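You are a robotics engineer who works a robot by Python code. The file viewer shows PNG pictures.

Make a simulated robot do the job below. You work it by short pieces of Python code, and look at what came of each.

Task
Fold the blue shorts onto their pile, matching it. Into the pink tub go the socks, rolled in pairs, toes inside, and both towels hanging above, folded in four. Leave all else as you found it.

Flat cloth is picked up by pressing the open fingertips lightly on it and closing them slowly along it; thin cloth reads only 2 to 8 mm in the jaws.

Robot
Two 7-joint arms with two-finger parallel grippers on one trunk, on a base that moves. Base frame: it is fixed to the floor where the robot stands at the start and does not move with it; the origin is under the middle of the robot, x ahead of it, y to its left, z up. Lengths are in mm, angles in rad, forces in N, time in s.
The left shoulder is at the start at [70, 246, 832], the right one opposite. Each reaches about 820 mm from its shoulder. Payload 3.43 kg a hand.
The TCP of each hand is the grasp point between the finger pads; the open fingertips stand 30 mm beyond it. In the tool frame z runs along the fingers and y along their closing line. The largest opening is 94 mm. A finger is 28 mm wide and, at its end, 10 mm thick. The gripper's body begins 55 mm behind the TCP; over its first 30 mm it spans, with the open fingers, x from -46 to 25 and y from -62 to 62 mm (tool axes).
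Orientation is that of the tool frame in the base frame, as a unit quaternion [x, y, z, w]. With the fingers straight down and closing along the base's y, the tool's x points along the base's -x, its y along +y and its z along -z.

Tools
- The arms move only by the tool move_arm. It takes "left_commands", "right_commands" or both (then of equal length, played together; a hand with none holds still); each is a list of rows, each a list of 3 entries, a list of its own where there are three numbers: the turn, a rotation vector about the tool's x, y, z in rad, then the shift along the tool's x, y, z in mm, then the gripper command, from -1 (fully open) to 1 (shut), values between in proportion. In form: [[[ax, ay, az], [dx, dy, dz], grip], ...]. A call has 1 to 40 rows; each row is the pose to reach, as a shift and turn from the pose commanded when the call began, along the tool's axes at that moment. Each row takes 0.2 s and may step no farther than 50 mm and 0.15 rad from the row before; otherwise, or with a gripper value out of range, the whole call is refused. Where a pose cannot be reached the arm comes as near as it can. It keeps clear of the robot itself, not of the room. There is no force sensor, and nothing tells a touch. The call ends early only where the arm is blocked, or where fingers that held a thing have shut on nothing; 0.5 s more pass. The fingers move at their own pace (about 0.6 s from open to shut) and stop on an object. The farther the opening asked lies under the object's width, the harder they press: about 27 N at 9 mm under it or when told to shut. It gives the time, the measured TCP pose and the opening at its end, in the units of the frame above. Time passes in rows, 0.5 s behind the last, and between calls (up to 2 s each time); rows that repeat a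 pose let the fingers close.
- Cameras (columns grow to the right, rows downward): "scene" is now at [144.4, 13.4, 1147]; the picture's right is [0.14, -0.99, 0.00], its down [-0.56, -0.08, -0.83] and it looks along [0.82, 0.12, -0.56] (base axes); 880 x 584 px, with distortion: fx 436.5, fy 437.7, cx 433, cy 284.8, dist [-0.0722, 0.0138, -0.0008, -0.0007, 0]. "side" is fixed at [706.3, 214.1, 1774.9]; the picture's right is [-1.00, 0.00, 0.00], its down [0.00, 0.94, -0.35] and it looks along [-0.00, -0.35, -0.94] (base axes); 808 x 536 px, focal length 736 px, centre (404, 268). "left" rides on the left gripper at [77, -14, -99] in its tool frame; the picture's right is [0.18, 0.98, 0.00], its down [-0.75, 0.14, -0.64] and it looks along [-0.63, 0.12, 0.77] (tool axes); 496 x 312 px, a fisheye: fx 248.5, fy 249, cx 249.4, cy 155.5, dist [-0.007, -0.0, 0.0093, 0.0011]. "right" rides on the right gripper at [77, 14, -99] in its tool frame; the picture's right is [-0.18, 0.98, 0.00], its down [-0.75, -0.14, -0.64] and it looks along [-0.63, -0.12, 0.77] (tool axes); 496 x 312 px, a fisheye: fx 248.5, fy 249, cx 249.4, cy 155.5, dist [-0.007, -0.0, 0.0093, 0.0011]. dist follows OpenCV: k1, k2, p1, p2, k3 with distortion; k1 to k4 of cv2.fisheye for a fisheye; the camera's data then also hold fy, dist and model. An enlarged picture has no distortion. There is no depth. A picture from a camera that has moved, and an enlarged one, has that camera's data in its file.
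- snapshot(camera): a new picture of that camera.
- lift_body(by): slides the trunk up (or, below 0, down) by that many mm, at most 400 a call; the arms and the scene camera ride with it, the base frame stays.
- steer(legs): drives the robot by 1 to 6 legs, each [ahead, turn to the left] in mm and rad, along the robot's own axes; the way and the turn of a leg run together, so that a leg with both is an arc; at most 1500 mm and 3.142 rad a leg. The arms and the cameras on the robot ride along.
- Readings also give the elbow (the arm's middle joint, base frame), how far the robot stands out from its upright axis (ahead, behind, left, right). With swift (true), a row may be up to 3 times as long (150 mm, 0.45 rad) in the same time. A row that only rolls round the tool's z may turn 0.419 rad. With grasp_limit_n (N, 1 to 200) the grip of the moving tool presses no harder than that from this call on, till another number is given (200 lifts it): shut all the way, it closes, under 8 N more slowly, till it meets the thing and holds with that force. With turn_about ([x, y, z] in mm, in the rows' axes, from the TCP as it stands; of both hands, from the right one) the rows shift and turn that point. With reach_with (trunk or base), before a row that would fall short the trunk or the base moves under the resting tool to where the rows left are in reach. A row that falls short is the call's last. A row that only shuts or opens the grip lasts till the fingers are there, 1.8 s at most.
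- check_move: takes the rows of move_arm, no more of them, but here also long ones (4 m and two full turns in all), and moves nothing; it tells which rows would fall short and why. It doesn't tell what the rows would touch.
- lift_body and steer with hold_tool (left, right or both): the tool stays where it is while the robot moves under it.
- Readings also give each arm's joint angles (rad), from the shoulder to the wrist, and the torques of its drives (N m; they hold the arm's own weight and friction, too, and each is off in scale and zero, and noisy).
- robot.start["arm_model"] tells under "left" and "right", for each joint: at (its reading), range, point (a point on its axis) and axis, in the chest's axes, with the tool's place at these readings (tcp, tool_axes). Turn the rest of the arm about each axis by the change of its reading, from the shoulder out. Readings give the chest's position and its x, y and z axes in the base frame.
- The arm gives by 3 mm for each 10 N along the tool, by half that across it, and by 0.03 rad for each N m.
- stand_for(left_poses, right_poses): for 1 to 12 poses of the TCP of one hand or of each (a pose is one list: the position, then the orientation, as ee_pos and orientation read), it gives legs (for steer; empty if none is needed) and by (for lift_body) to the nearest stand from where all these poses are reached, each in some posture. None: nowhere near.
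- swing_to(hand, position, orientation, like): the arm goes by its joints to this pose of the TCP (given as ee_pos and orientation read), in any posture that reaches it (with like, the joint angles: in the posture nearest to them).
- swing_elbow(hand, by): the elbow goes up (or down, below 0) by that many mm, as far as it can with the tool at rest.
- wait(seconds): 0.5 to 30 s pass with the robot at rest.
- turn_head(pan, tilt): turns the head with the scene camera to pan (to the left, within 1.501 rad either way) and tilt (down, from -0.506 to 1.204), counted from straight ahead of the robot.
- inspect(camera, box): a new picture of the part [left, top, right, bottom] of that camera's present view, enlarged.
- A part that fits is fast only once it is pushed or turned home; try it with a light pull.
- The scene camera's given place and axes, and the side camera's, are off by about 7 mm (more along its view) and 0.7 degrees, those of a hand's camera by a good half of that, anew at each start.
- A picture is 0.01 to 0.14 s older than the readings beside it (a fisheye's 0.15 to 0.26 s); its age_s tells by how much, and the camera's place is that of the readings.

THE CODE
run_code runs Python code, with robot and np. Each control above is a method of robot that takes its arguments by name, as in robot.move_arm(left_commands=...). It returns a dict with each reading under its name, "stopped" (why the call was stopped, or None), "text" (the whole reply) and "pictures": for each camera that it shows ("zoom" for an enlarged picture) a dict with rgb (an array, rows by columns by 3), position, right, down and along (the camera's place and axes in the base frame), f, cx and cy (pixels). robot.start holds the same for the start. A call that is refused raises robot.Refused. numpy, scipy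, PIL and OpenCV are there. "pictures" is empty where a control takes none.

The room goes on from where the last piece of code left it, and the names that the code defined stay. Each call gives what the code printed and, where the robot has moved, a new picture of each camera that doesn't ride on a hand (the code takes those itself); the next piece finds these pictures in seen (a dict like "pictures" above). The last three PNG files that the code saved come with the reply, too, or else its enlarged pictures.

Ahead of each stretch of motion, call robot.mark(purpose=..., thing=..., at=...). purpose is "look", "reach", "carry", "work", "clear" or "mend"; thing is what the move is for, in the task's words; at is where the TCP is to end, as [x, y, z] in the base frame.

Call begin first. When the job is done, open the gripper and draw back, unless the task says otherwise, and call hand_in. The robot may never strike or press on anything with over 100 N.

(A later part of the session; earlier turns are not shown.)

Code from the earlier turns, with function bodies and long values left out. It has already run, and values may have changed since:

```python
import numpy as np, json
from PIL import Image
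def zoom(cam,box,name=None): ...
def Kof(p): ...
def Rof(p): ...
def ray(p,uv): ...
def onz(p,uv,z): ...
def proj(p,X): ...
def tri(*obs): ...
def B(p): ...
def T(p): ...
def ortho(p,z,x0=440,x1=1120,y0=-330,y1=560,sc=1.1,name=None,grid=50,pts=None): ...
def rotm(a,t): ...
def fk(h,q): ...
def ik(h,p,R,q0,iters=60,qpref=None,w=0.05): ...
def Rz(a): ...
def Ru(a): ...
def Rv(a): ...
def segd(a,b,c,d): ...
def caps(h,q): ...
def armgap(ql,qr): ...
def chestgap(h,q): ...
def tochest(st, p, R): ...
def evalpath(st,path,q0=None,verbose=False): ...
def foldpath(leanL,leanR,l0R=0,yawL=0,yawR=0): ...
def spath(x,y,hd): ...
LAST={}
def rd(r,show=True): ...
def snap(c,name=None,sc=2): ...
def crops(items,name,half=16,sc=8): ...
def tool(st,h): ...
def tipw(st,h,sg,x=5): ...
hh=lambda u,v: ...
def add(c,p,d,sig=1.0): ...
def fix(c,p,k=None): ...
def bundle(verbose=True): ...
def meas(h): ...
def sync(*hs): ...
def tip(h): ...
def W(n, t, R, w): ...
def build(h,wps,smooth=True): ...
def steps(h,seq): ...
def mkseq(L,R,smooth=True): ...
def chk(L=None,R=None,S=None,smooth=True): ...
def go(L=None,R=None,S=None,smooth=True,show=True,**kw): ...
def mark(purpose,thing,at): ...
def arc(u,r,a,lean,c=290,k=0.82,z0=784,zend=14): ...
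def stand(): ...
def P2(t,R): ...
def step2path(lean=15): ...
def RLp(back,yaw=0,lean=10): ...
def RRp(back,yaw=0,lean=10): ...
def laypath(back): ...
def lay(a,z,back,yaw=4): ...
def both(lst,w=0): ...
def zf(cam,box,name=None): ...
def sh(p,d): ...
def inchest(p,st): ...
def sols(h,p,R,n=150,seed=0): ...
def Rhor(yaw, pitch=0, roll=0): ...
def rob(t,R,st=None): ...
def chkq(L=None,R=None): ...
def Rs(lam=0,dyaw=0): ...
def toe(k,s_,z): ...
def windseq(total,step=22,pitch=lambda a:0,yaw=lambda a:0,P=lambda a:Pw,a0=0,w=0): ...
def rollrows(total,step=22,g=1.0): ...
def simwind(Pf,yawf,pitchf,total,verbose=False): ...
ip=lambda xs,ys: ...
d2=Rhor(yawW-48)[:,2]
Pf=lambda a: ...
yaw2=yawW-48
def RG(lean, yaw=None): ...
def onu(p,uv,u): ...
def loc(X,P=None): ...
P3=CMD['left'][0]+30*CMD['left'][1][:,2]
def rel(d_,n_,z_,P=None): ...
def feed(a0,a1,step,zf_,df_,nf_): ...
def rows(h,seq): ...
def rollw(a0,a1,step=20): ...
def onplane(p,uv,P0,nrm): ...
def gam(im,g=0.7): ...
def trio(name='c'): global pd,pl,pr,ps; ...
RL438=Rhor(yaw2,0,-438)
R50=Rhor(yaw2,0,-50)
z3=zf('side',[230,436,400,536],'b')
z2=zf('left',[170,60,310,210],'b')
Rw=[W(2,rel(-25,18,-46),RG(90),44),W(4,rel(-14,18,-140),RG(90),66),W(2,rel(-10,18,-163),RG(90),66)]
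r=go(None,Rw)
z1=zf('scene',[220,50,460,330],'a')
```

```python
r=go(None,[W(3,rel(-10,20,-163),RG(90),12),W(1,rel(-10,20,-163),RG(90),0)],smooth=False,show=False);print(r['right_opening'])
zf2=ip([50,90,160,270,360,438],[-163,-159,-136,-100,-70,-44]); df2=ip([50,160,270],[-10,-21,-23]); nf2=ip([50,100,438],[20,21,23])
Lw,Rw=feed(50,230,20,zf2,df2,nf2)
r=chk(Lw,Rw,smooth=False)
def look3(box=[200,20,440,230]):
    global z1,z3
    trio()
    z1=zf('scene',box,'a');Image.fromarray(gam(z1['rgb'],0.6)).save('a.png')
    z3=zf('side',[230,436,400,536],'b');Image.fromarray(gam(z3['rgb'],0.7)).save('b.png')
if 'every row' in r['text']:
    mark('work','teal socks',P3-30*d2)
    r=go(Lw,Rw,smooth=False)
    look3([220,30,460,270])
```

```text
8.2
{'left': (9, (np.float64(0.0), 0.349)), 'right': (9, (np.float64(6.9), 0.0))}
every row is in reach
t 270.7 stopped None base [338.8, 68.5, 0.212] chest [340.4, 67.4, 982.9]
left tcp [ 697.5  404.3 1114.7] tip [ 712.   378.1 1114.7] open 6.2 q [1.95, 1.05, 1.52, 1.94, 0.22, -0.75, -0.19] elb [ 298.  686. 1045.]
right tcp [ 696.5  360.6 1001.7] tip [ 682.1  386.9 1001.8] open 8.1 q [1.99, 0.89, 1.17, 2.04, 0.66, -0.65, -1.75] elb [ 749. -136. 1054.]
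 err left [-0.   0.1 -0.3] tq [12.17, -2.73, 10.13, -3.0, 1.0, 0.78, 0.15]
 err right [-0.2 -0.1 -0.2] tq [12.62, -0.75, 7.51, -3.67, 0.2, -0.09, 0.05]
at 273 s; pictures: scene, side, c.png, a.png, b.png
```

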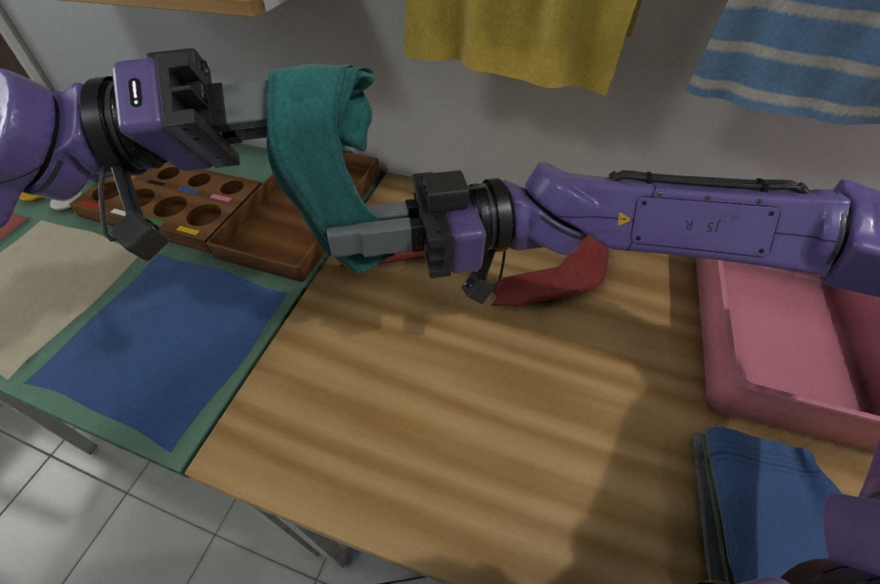

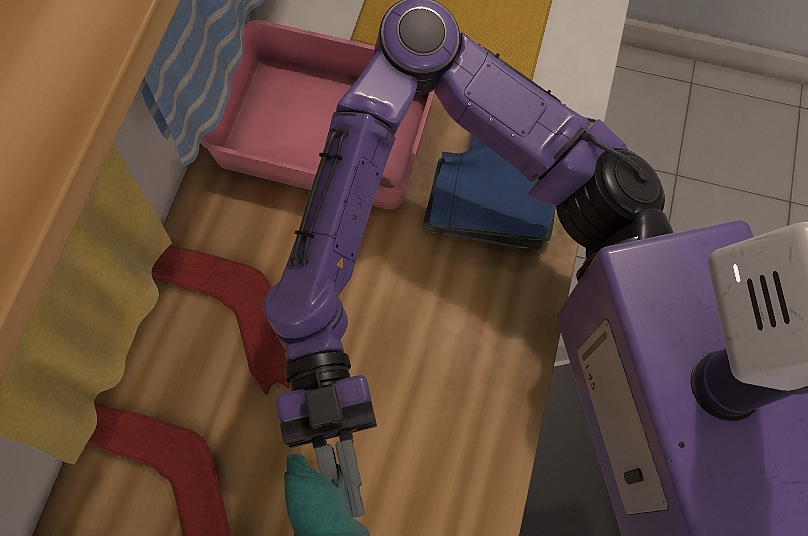

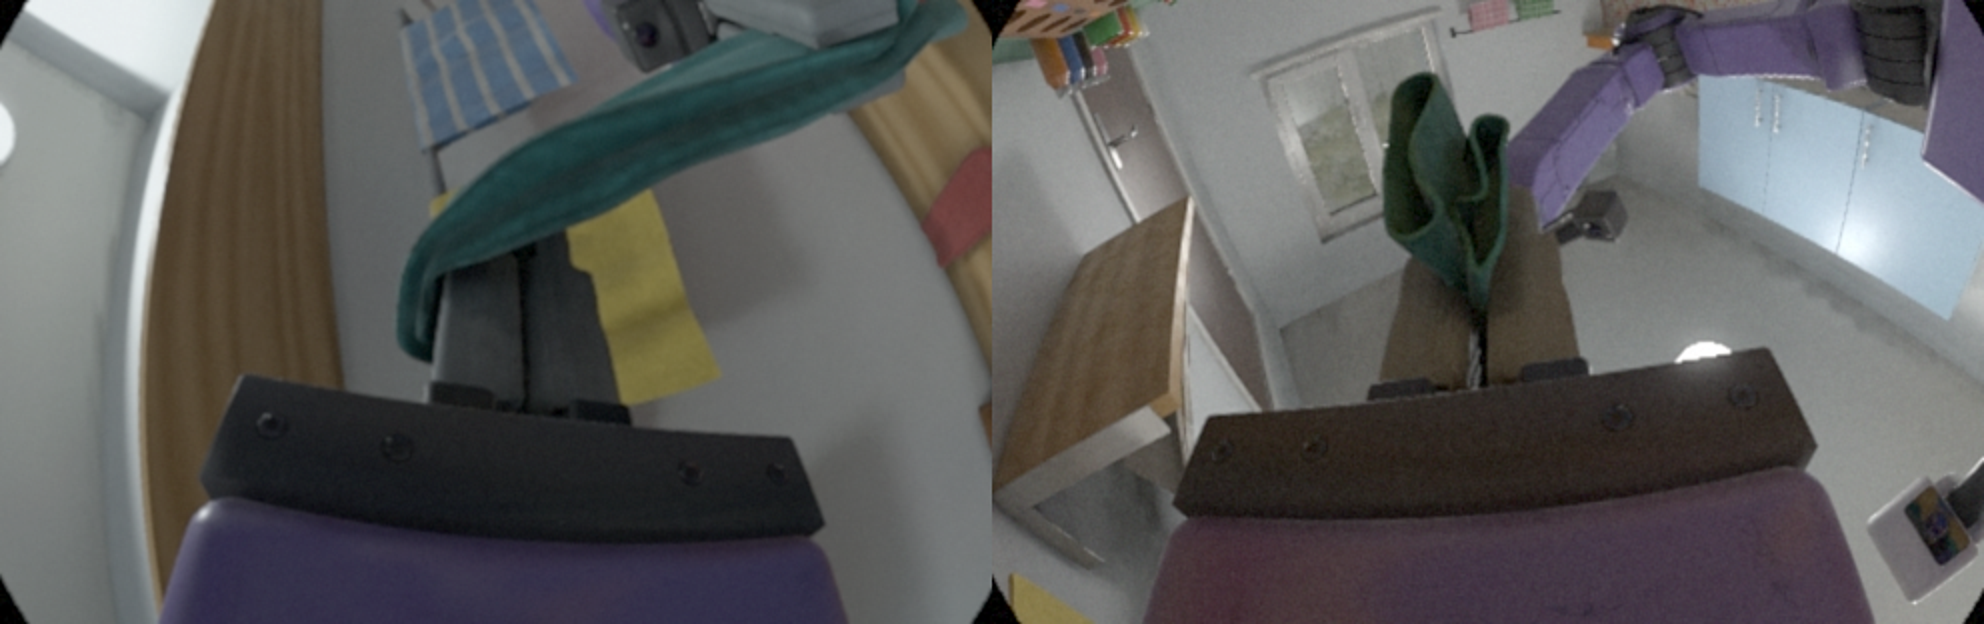

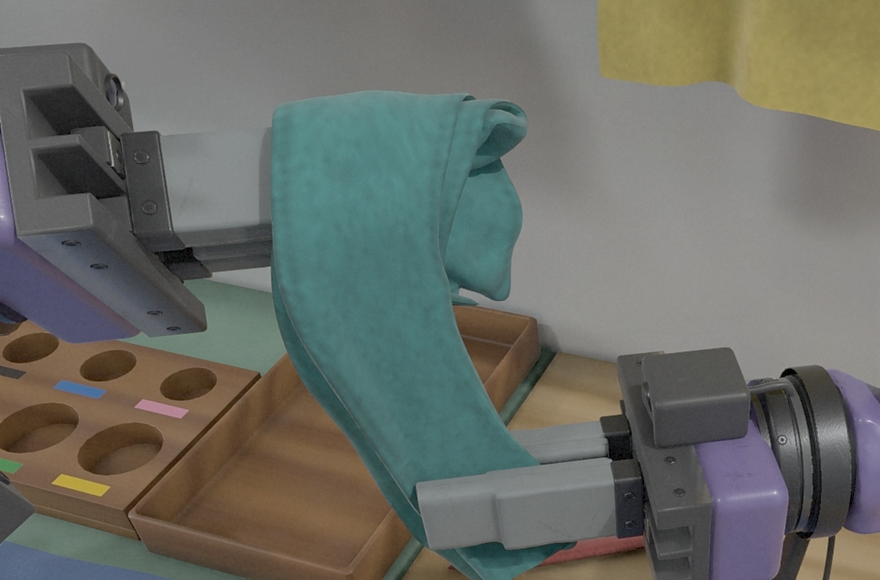

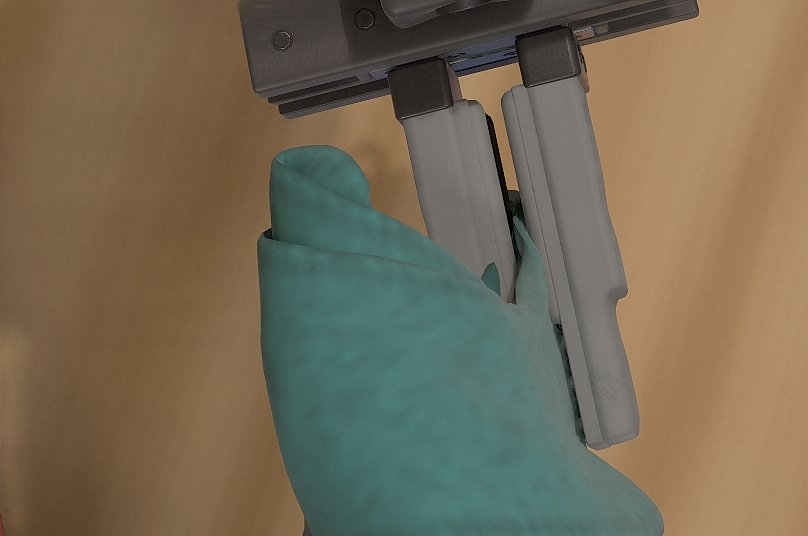

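```python
df2=ip([230,300],[-22.3,-14])
Lw,Rw=feed(230,400,17,zf2,df2,nf2)
r=chk(Lw,Rw,smooth=False)
if 'every row' in r['text']:
    mark('work','teal socks',P3-30*d2)
    r=go(Lw,Rw,smooth=False)
    look3([220,20,460,230])
```

```text
{'left': (10, (np.float64(0.0), 0.297)), 'right': (10, (np.float64(6.0), 0.0))}
every row is in reach
t 275.9 stopped None base [338.8, 68.5, 0.212] chest [340.4, 67.4, 982.2]
left tcp [ 697.3  404.3 1113.9] tip [ 711.9  378.1 1113.9] open 6.0 q [2.48, 0.94, 0.9, 1.94, 0.79, -0.84, 2.38] elb [ 281.  659. 1121.]
right tcp [ 699.4  353.8 1059.4] tip [ 685.1  380.2 1059.5] open 8.1 q [2.13, 0.9, 1.17, 2.01, 0.65, -0.68, -1.57] elb [ 737. -144. 1079.]
 err left [-0.2  0.  -1.1] tq [12.66, -3.15, 10.26, -5.71, 1.64, 0.41, 0.19]
 err right [-0.3  0.8  1.1] tq [11.23, -1.13, 6.03, -4.23, -0.13, -0.03, 0.08]
at 278 s; pictures: scene, side, c.png, a.png, b.png
```

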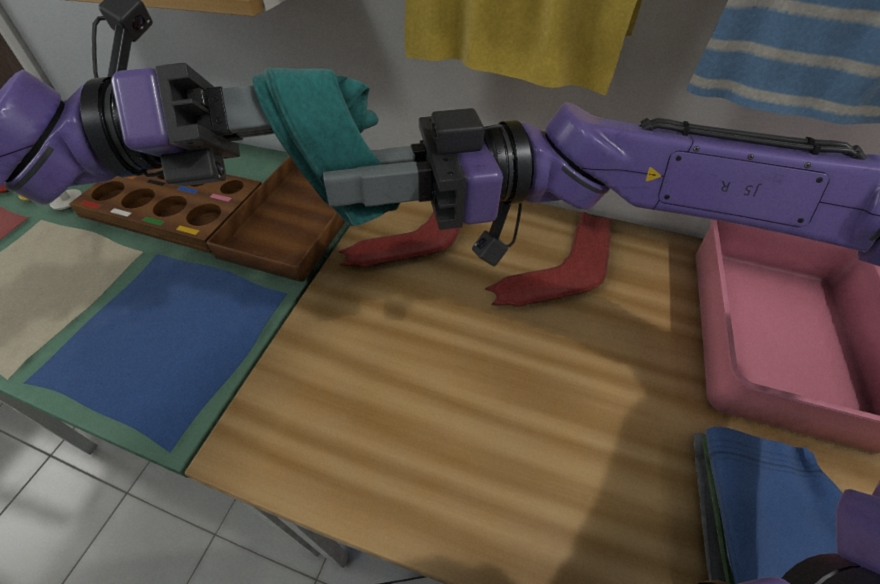

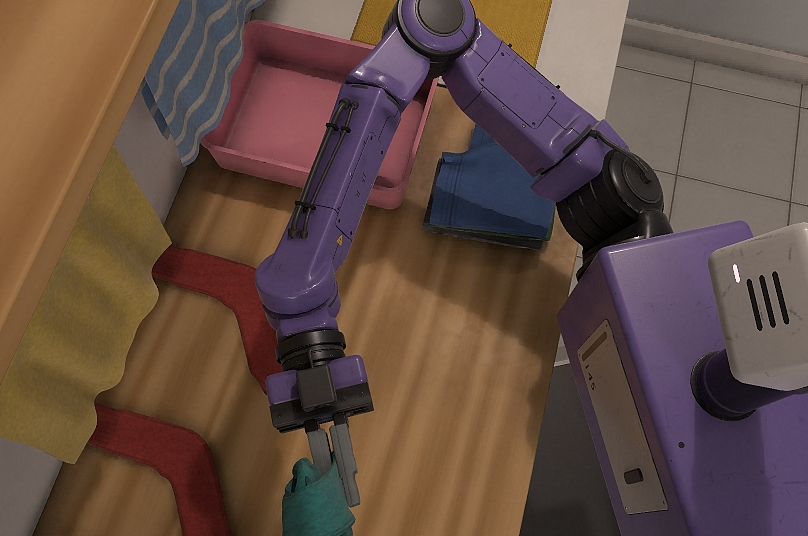

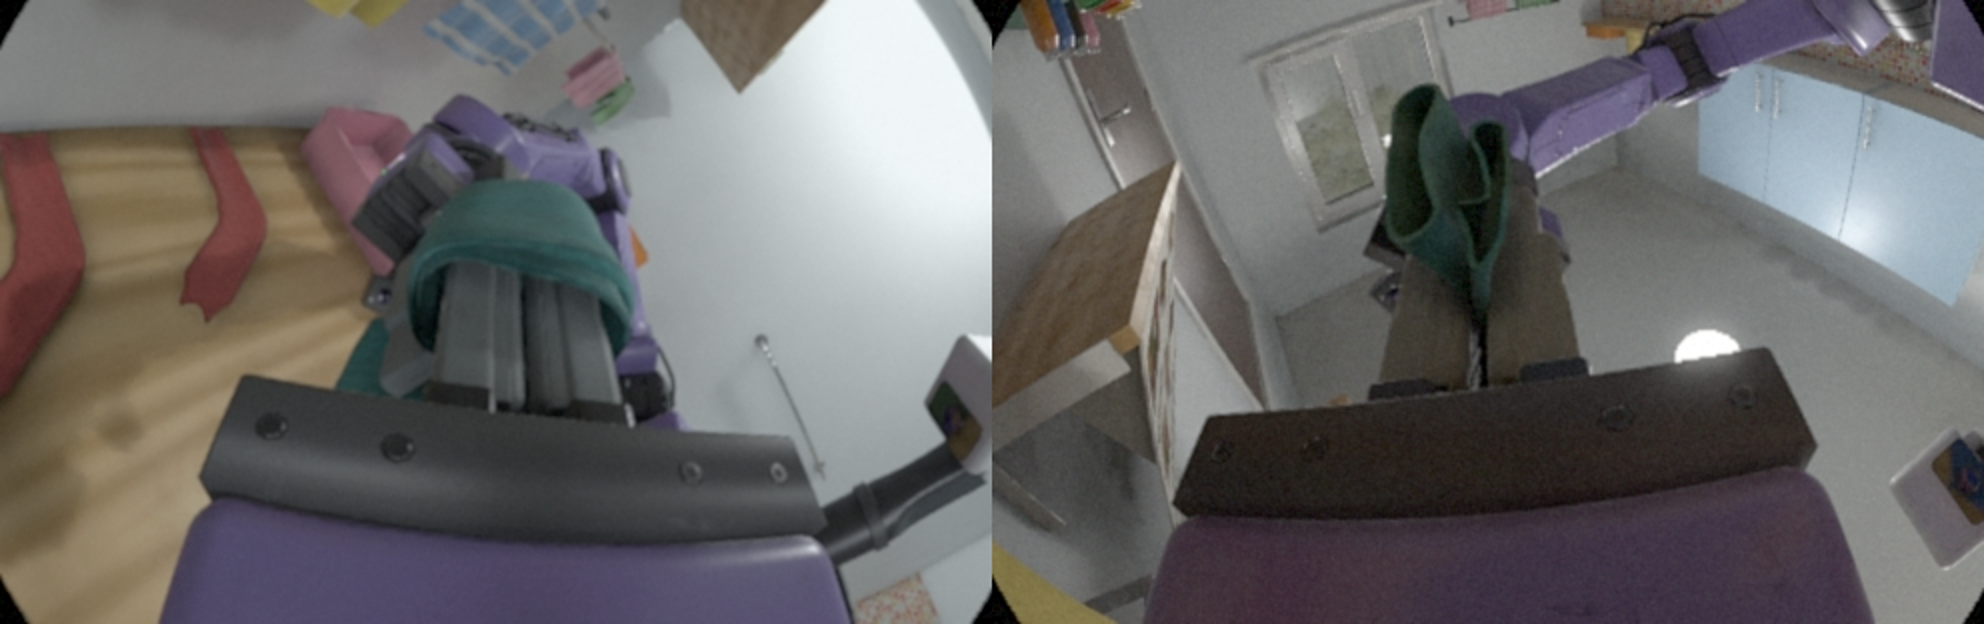

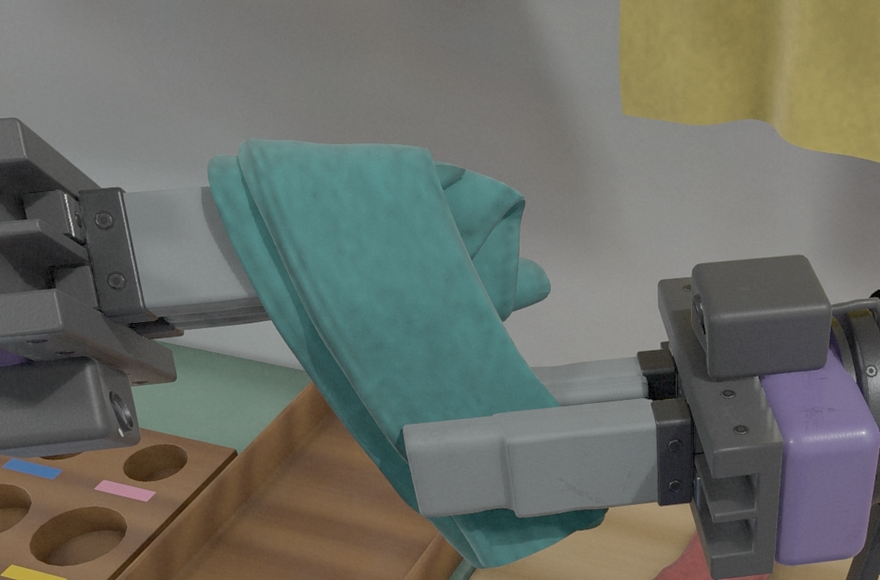

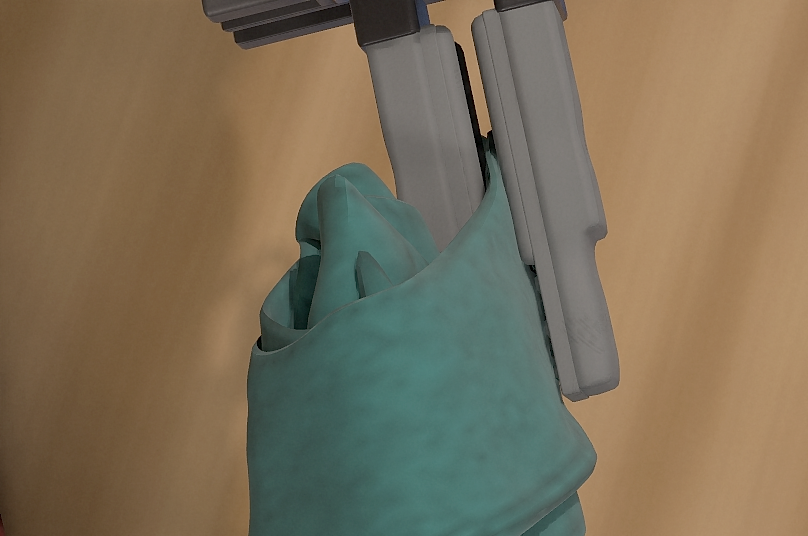

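```python
Lw=rollw(400,438,10)
Rw=[W(4,rel(-14,28,-35),RG(90),0),W(1,rel(-14,30,-33),RG(90),0),W(2,rel(-14,28,-35),RG(90),18)]
Rw2=[W(3,rel(-10,14,-44),RG(86),90),W(5,rel(2,13,-34),RG(50),92),W(6,rel(15,10,-26),RG(8),86)]
r=chk(Lw,Rw+Rw2)
if 'every row' in r['text']:
    mark('work','teal socks',P3-30*d2)
    r=go(Lw,Rw,smooth=False)
    look3([220,20,460,230])
```

```text
{'left': (21, (np.float64(0.0), 0.166)), 'right': (21, (np.float64(7.5), 0.126))}
every row is in reach
t 281.6 stopped None base [338.8, 68.5, 0.212] chest [340.4, 67.5, 982.2]
left tcp [ 698.3  405.9 1115.5] tip [ 712.9  379.7 1115.5] open 6.2 q [2.57, 0.88, 0.79, 1.94, 0.92, -0.89, 3.0] elb [ 280.  649. 1139.]
right tcp [ 693.8  350.4 1079.4] tip [ 679.3  376.6 1079.4] open 17.6 q [2.19, 0.91, 1.17, 2.02, 0.64, -0.68, -1.5] elb [ 731. -147. 1089.]
 err left [0.8 1.6 0.5] tq [9.48, -4.94, 8.41, -2.55, 0.39, -0.39, 0.02]
 err right [-1.4 -0.1 -0.6] tq [12.52, -0.32, 8.58, -7.53, 0.79, 0.63, 0.05]
at 282 s; pictures: scene, side, c.png, a.png, b.png
```

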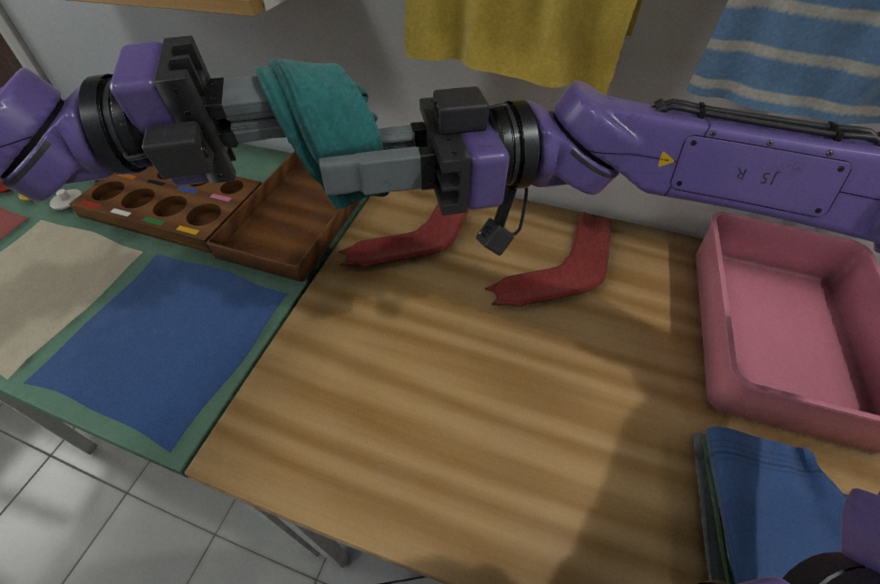

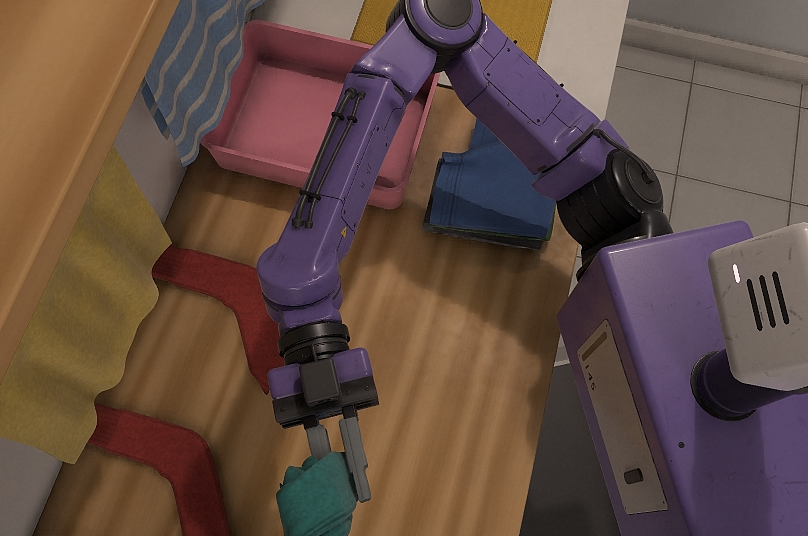

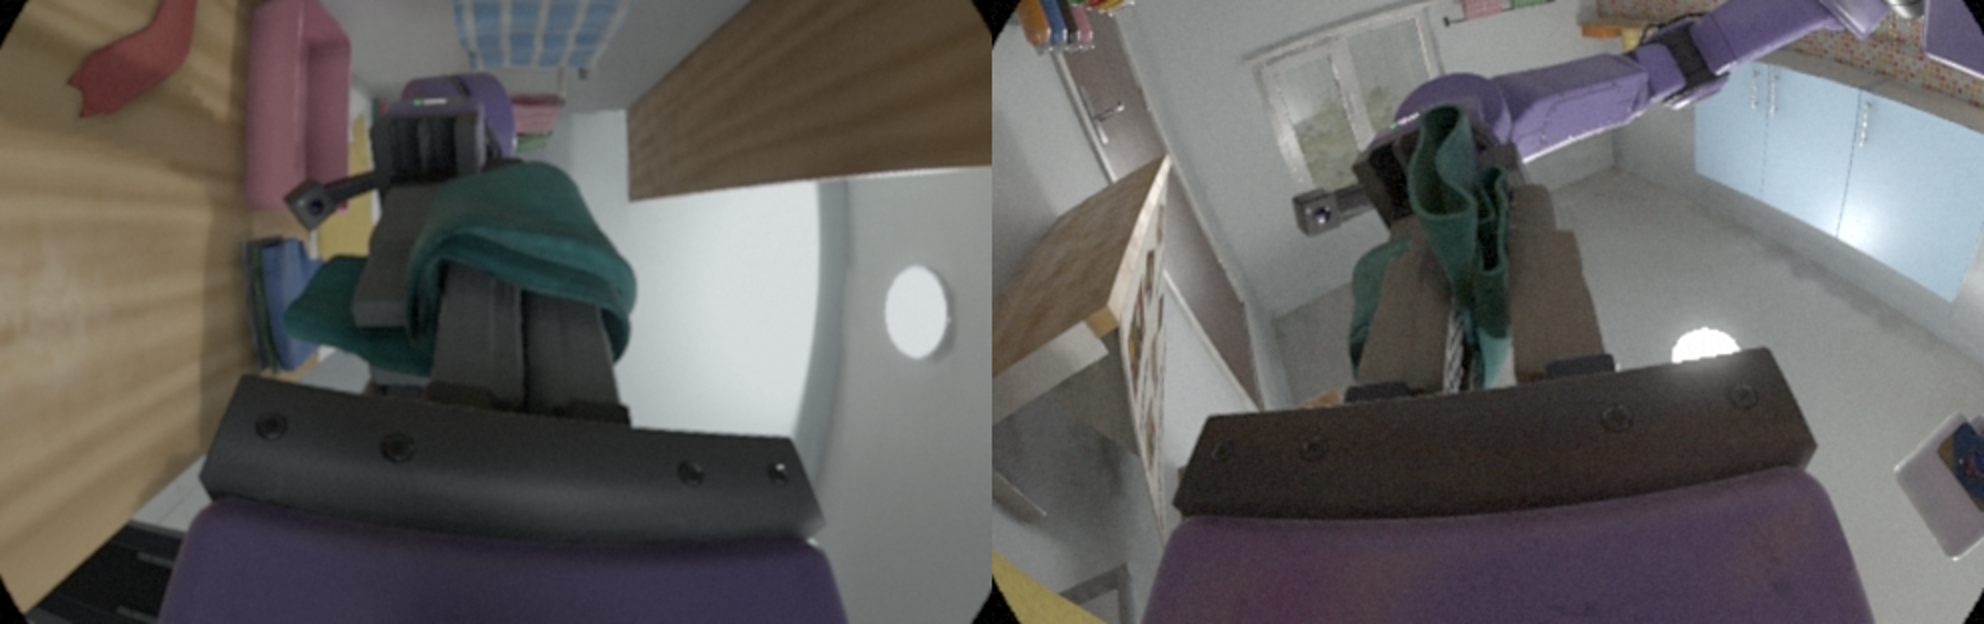

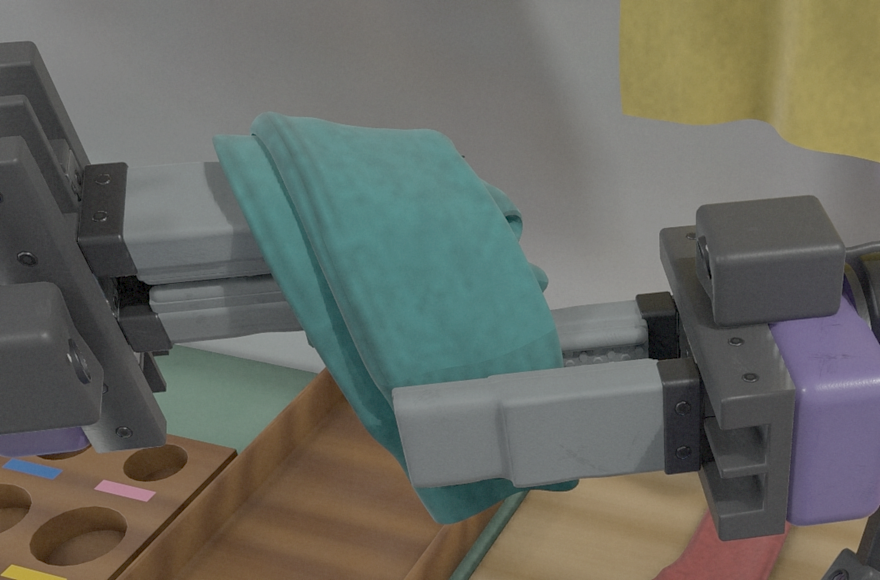

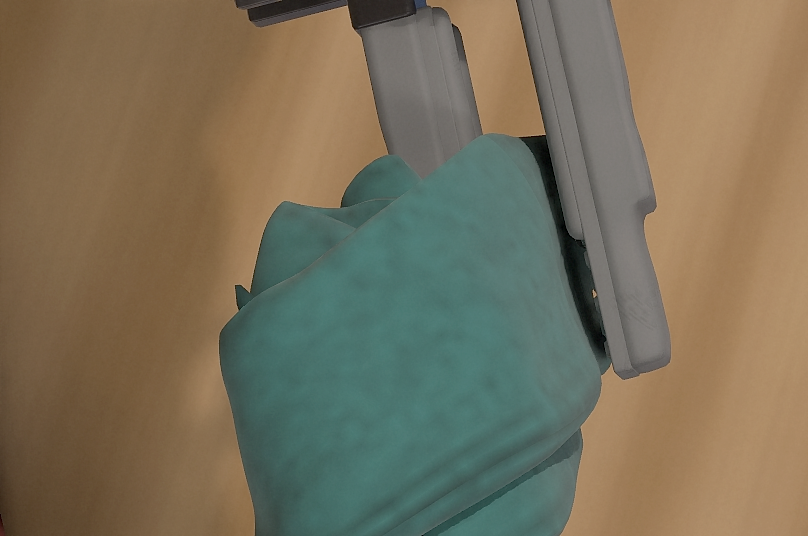

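```python
Rw2=[W(2,rel(-12,28,-47),RG(89),24),W(3,rel(-6,13,-48),RG(84),88),W(5,rel(6,12,-36),RG(48),90),W(6,rel(16,8,-30),RG(6),80)]
r=chk(None,Rw2)
if 'every row' in r['text']:
    mark('reach','teal socks',rel(19,8,0))
    r=go(None,Rw2)
    trio()
    z1=zf('scene',[220,20,460,230],'a');Image.fromarray(gam(z1['rgb'],0.6)).save('a.png')
    z2=zf('right',[120,40,380,240],'b');Image.fromarray(gam(z2['rgb'],0.6)).resize((992,992)).save('b.png')
```

```text
{'right': (16, (np.float64(7.7), 0.126))}
every row is in reach
t 285.6 stopped None base [338.8, 68.5, 0.212] chest [340.4, 67.2, 982.8]
left tcp [ 697.6  404.7 1114.6] tip [ 712.1  378.4 1114.5] open 6.2 q [2.57, 0.88, 0.79, 1.94, 0.91, -0.89, 3.0] elb [ 280.  649. 1139.]
right tcp [ 714.1  357.5 1114.4] tip [ 712.7  360.2 1084.6] open 81.8 q [2.76, 0.01, 0.78, 1.2, 0.44, -1.95, -0.25] elb [ 591.   37. 1244.]
 err right [-0.2  0.2 -0.4] tq [12.57, 4.76, 2.24, -9.51, 0.06, 0.01, 0.1]
at 286 s; pictures: scene, side, c.png, a.png, b.png
```

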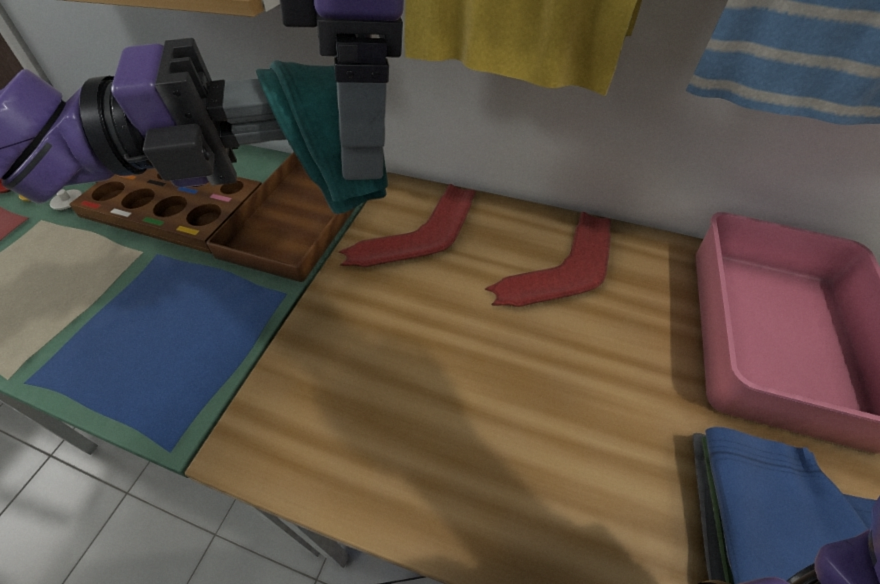

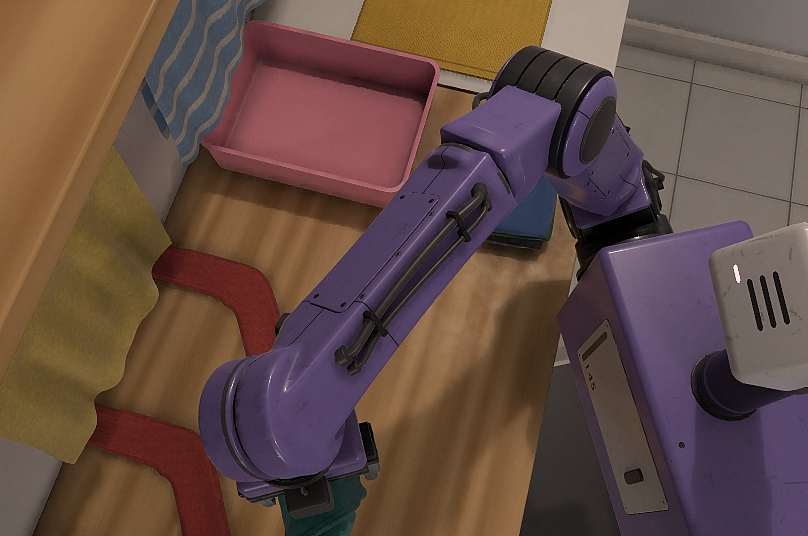

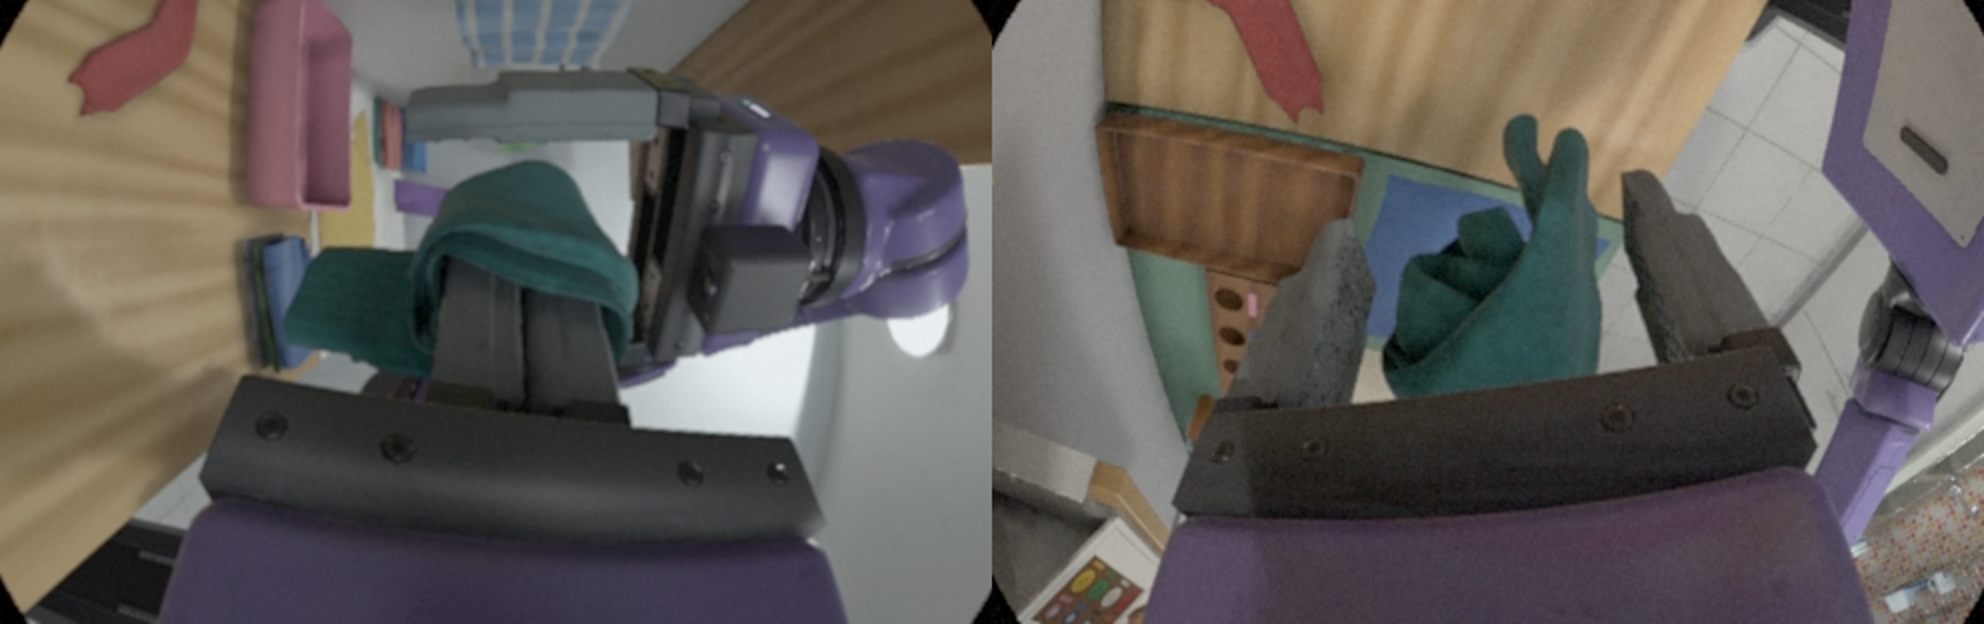

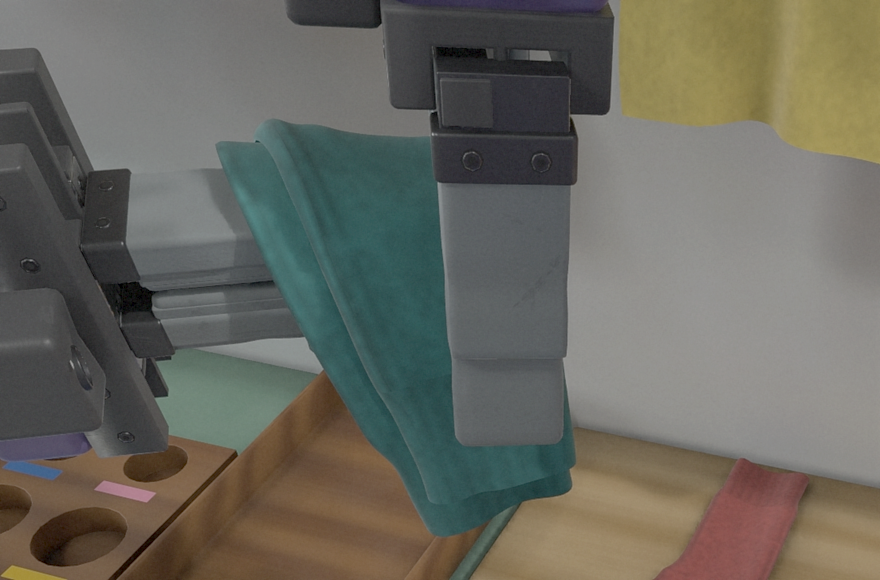

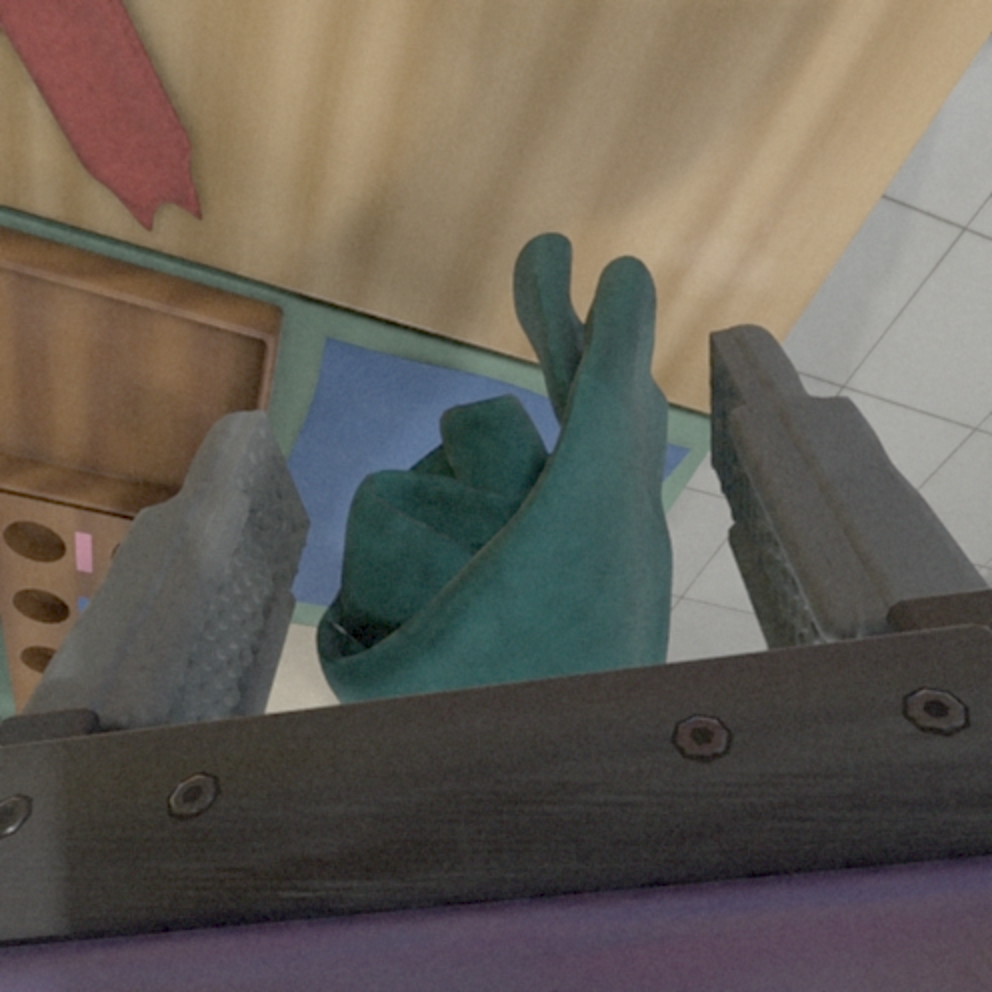

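```python
Rw=[W(2,rel(14,5,-25),RG(5),56),W(4,rel(14.5,3,-25),RG(5),20),W(1,rel(14.5,3,-25),RG(5),0)]
mark('reach','teal socks',rel(17,3,5))
r=go(None,Rw,smooth=False)
z1=zf('scene',[220,20,460,230],'a');Image.fromarray(gam(z1['rgb'],0.6)).save('a.png')
if 6<r['right_opening']<24:
    Lw=[W(1,P3,RL438,15),W(8,P3,RL438,15)]
    Rw=[W(2,rel(14.5,3,-25),RG(5),0),W(7,rel(62,3,-25),RG(5),0)]
    mark('carry','teal socks',rel(65,3,5))
    r=go(Lw,Rw,smooth=False)
trio()
z1=zf('scene',[260,20,500,230],'b');Image.fromarray(gam(z1['rgb'],0.6)).save('b.png')
```

```text
t 288.5 stopped None base [338.8, 68.5, 0.212] chest [340.4, 67.6, 982.8]
left tcp [ 698.9  410.  1115.1] tip [ 713.8  384.  1115.1] open 6.2 q [2.57, 0.89, 0.78, 1.94, 0.91, -0.88, 2.99] elb [ 277.  649. 1139.]
right tcp [ 716.3  360.3 1119. ] tip [ 715.1  362.4 1089.1] open 11.8 q [2.74, -0.01, 0.78, 1.15, 0.46, -2.01, -0.22] elb [ 592.   46. 1241.]
 err right [-1.3 -1.3 -0.9] tq [11.82, 5.22, 2.07, -11.02, -0.35, 1.69, 0.16]
t 291.2 stopped None base [338.8, 68.5, 0.212] chest [340.4, 67.3, 982.8]
left tcp [ 697.2  405.  1114.9] tip [ 711.7  378.7 1114.9] open 15.2 q [2.57, 0.88, 0.79, 1.94, 0.91, -0.89, 3.0] elb [ 280.  649. 1139.]
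right tcp [ 740.5  320.4 1119. ] tip [ 739.3  322.7 1089.1] open 10.4 q [2.78, 0.1, 0.74, 1.26, 0.41, -1.98, -0.29] elb [ 599.   11. 1247.]
 err left [-0.3  0.7 -0.1] tq [9.99, -4.71, 8.34, -4.63, 0.68, 0.21, -0.04]
 err right [-0.   0.4 -0.9] tq [12.42, 4.55, 2.55, -9.09, -0.06, 0.05, 0.05]
at 291 s; pictures: scene, side, a.png, c.png, b.png
```

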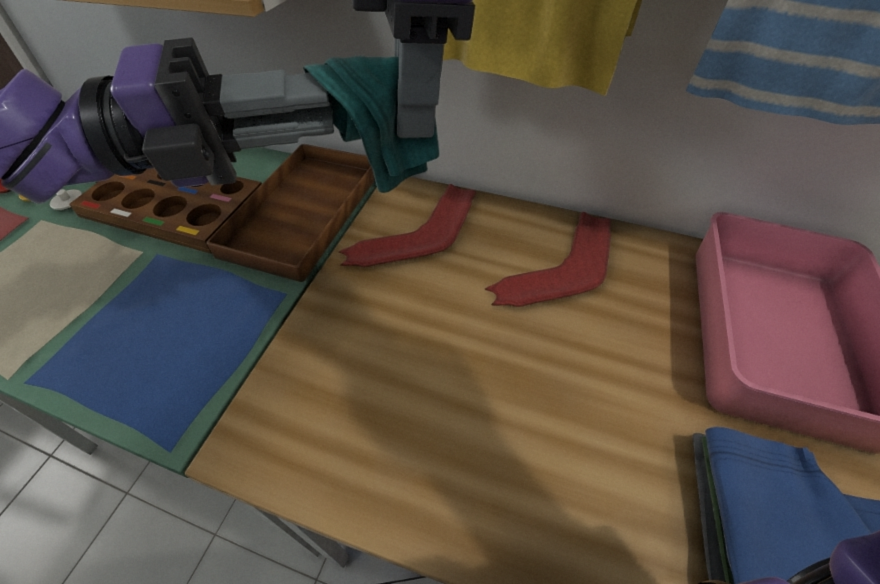

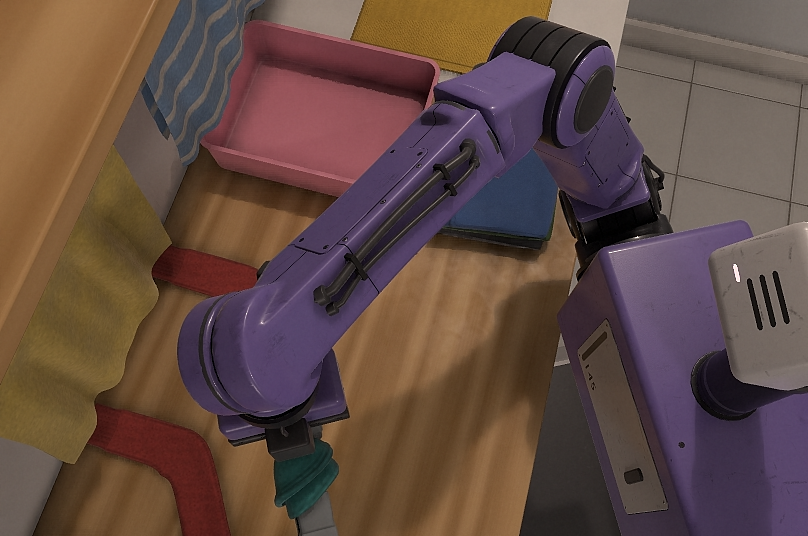

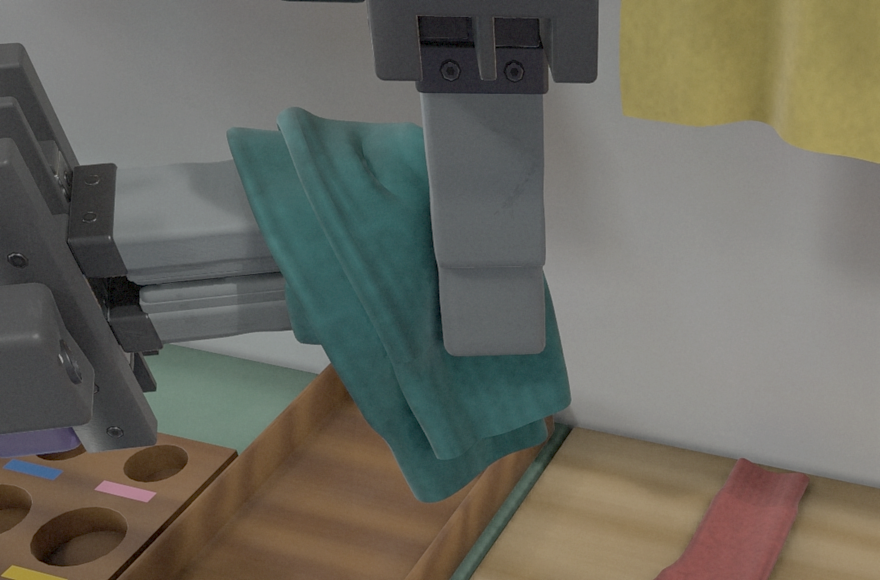

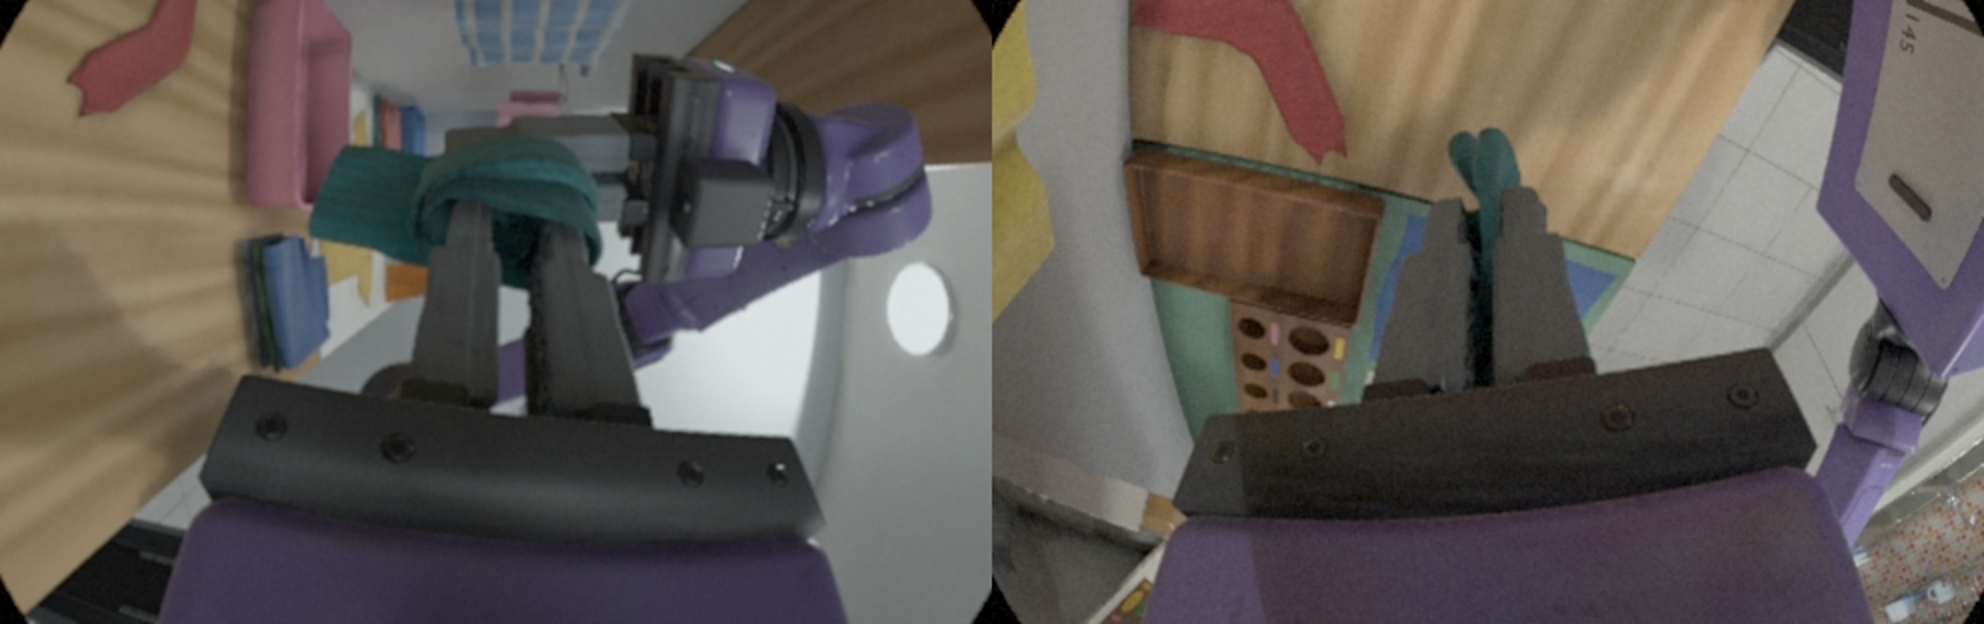

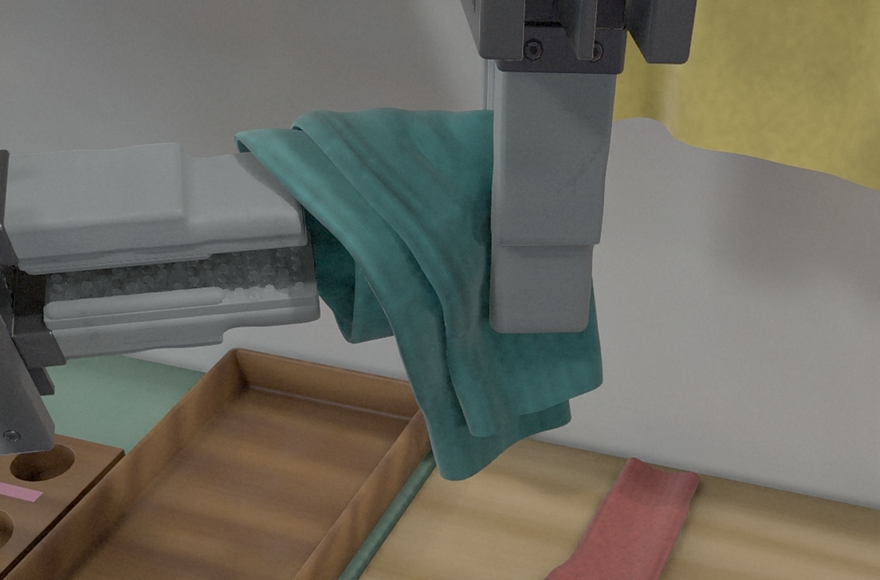

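```python
pdf=fix('side',snap('side'));psf=fix('scene',snap('scene'))
I1=ortho(pdf,860,x0=680,x1=1100,y0=-320,y1=20,sc=2.0);I2=ortho(psf,860,x0=680,x1=1100,y0=-320,y1=20,sc=2.0)
Image.fromarray(np.hstack([np.array(I1),np.array(I2)])).save('a.png')
def RP(th,yaw=-90,lean=0):
    d=Rz(yaw)@np.array([1.,0,0]);return rotm(d,np.radians(th))@RG(lean,yaw)
vt=-208
RwA=[W(3,rel(105,3,-30),RG(5),0),W(9,[790,40,1000],RP(10,-78),0),W(6,[838,vt+25,915],RP(20),0),W(3,[846,vt,850],RP(20),0)]
RwB=[W(3,[836,vt,818],RP(20),0),W(4,[808,vt,799],RP(5),0),W(5,[792,vt,797],RP(-30),0)]
r=chk(None,RwA+RwB)
st=stand();print(st)
S=mkseq(None,RwA+RwB)
print(evalpath(st,[{'right':(p,R)} for p,R,w in S['right'][::3]]+[{'right':S['right'][-1][:2]}],q0={'right':np.array(LAST['right_joint angles']),'left':np.array(LAST['left_joint angles'])},verbose=True))
```

```text
{'right': (33, (np.float64(48.1), 0.122))}
every row is in reach
(np.float64(311.6493804216694), np.float64(152.56511292818405), np.float64(26.852693448271324), np.float64(982.8))
right [ 748.  310. 1119.] [2.77, 0.14, 0.76, 1.27, 0.37, -1.99, -0.28] 0.0 elbow [ 606.    2. 1245.]
right [ 765.  264. 1111.] [2.83, 0.28, 0.73, 1.42, 0.27, -1.94, -0.3] 0.0 elbow [ 609.  -41. 1246.]
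right [ 772.  192. 1088.] [2.92, 0.54, 0.73, 1.7, 0.03, -1.89, -0.18] 0.0 elbow [ 615. -119. 1230.]
right [ 778.  102. 1053.] [2.89, 0.99, 0.88, 1.97, -0.2, -2.1, 0.15] 0.0 elbow [ 646. -212. 1150.]
right [ 790.    2. 1018.] [2.9, 1.44, 0.94, 2.16, -0.22, -2.53, 0.45] 0.0 elbow [ 642. -275. 1038.]
right [ 816. -128.  976.] [2.28, 1.88, 1.57, 2.19, -0.36, -2.74, 0.29] 0.0 elbow [ 574. -310.  944.]
right [ 831. -195.  922.] [2.47, 2.12, 1.36, 2.18, -0.73, -2.63, -0.03] 0.1 elbow [ 537. -303.  880.]
right [ 834. -208.  865.] [2.56, 2.29, 1.21, 2.2, -0.99, -2.52, -0.24] 0.1 elbow [ 517. -285.  836.]
right [ 822. -208.  840.] [2.46, 2.31, 1.21, 2.22, -1.02, -2.45, -0.28] 0.1 elbow [ 498. -289.  841.]
right [ 805. -208.  829.] [2.23, 2.2, 1.29, 2.15, -0.83, -2.47, -0.19] 0.0 elbow [ 498. -310.  886.]
right [ 805. -208.  826.] [1.85, 1.95, 1.45, 1.91, -0.42, -2.62, -0.03] 0.0 elbow [ 544. -320.  958.]
right [ 807. -208.  823.] [1.5, 1.8, 1.64, 1.73, -0.08, -2.81, 0.13] 0.1 elbow [ 582. -310.  987.]
(np.float64(0.1), 1000000000, 106, np.float64(0.05))
at 291 s; pictures: scene, side, a.png
```

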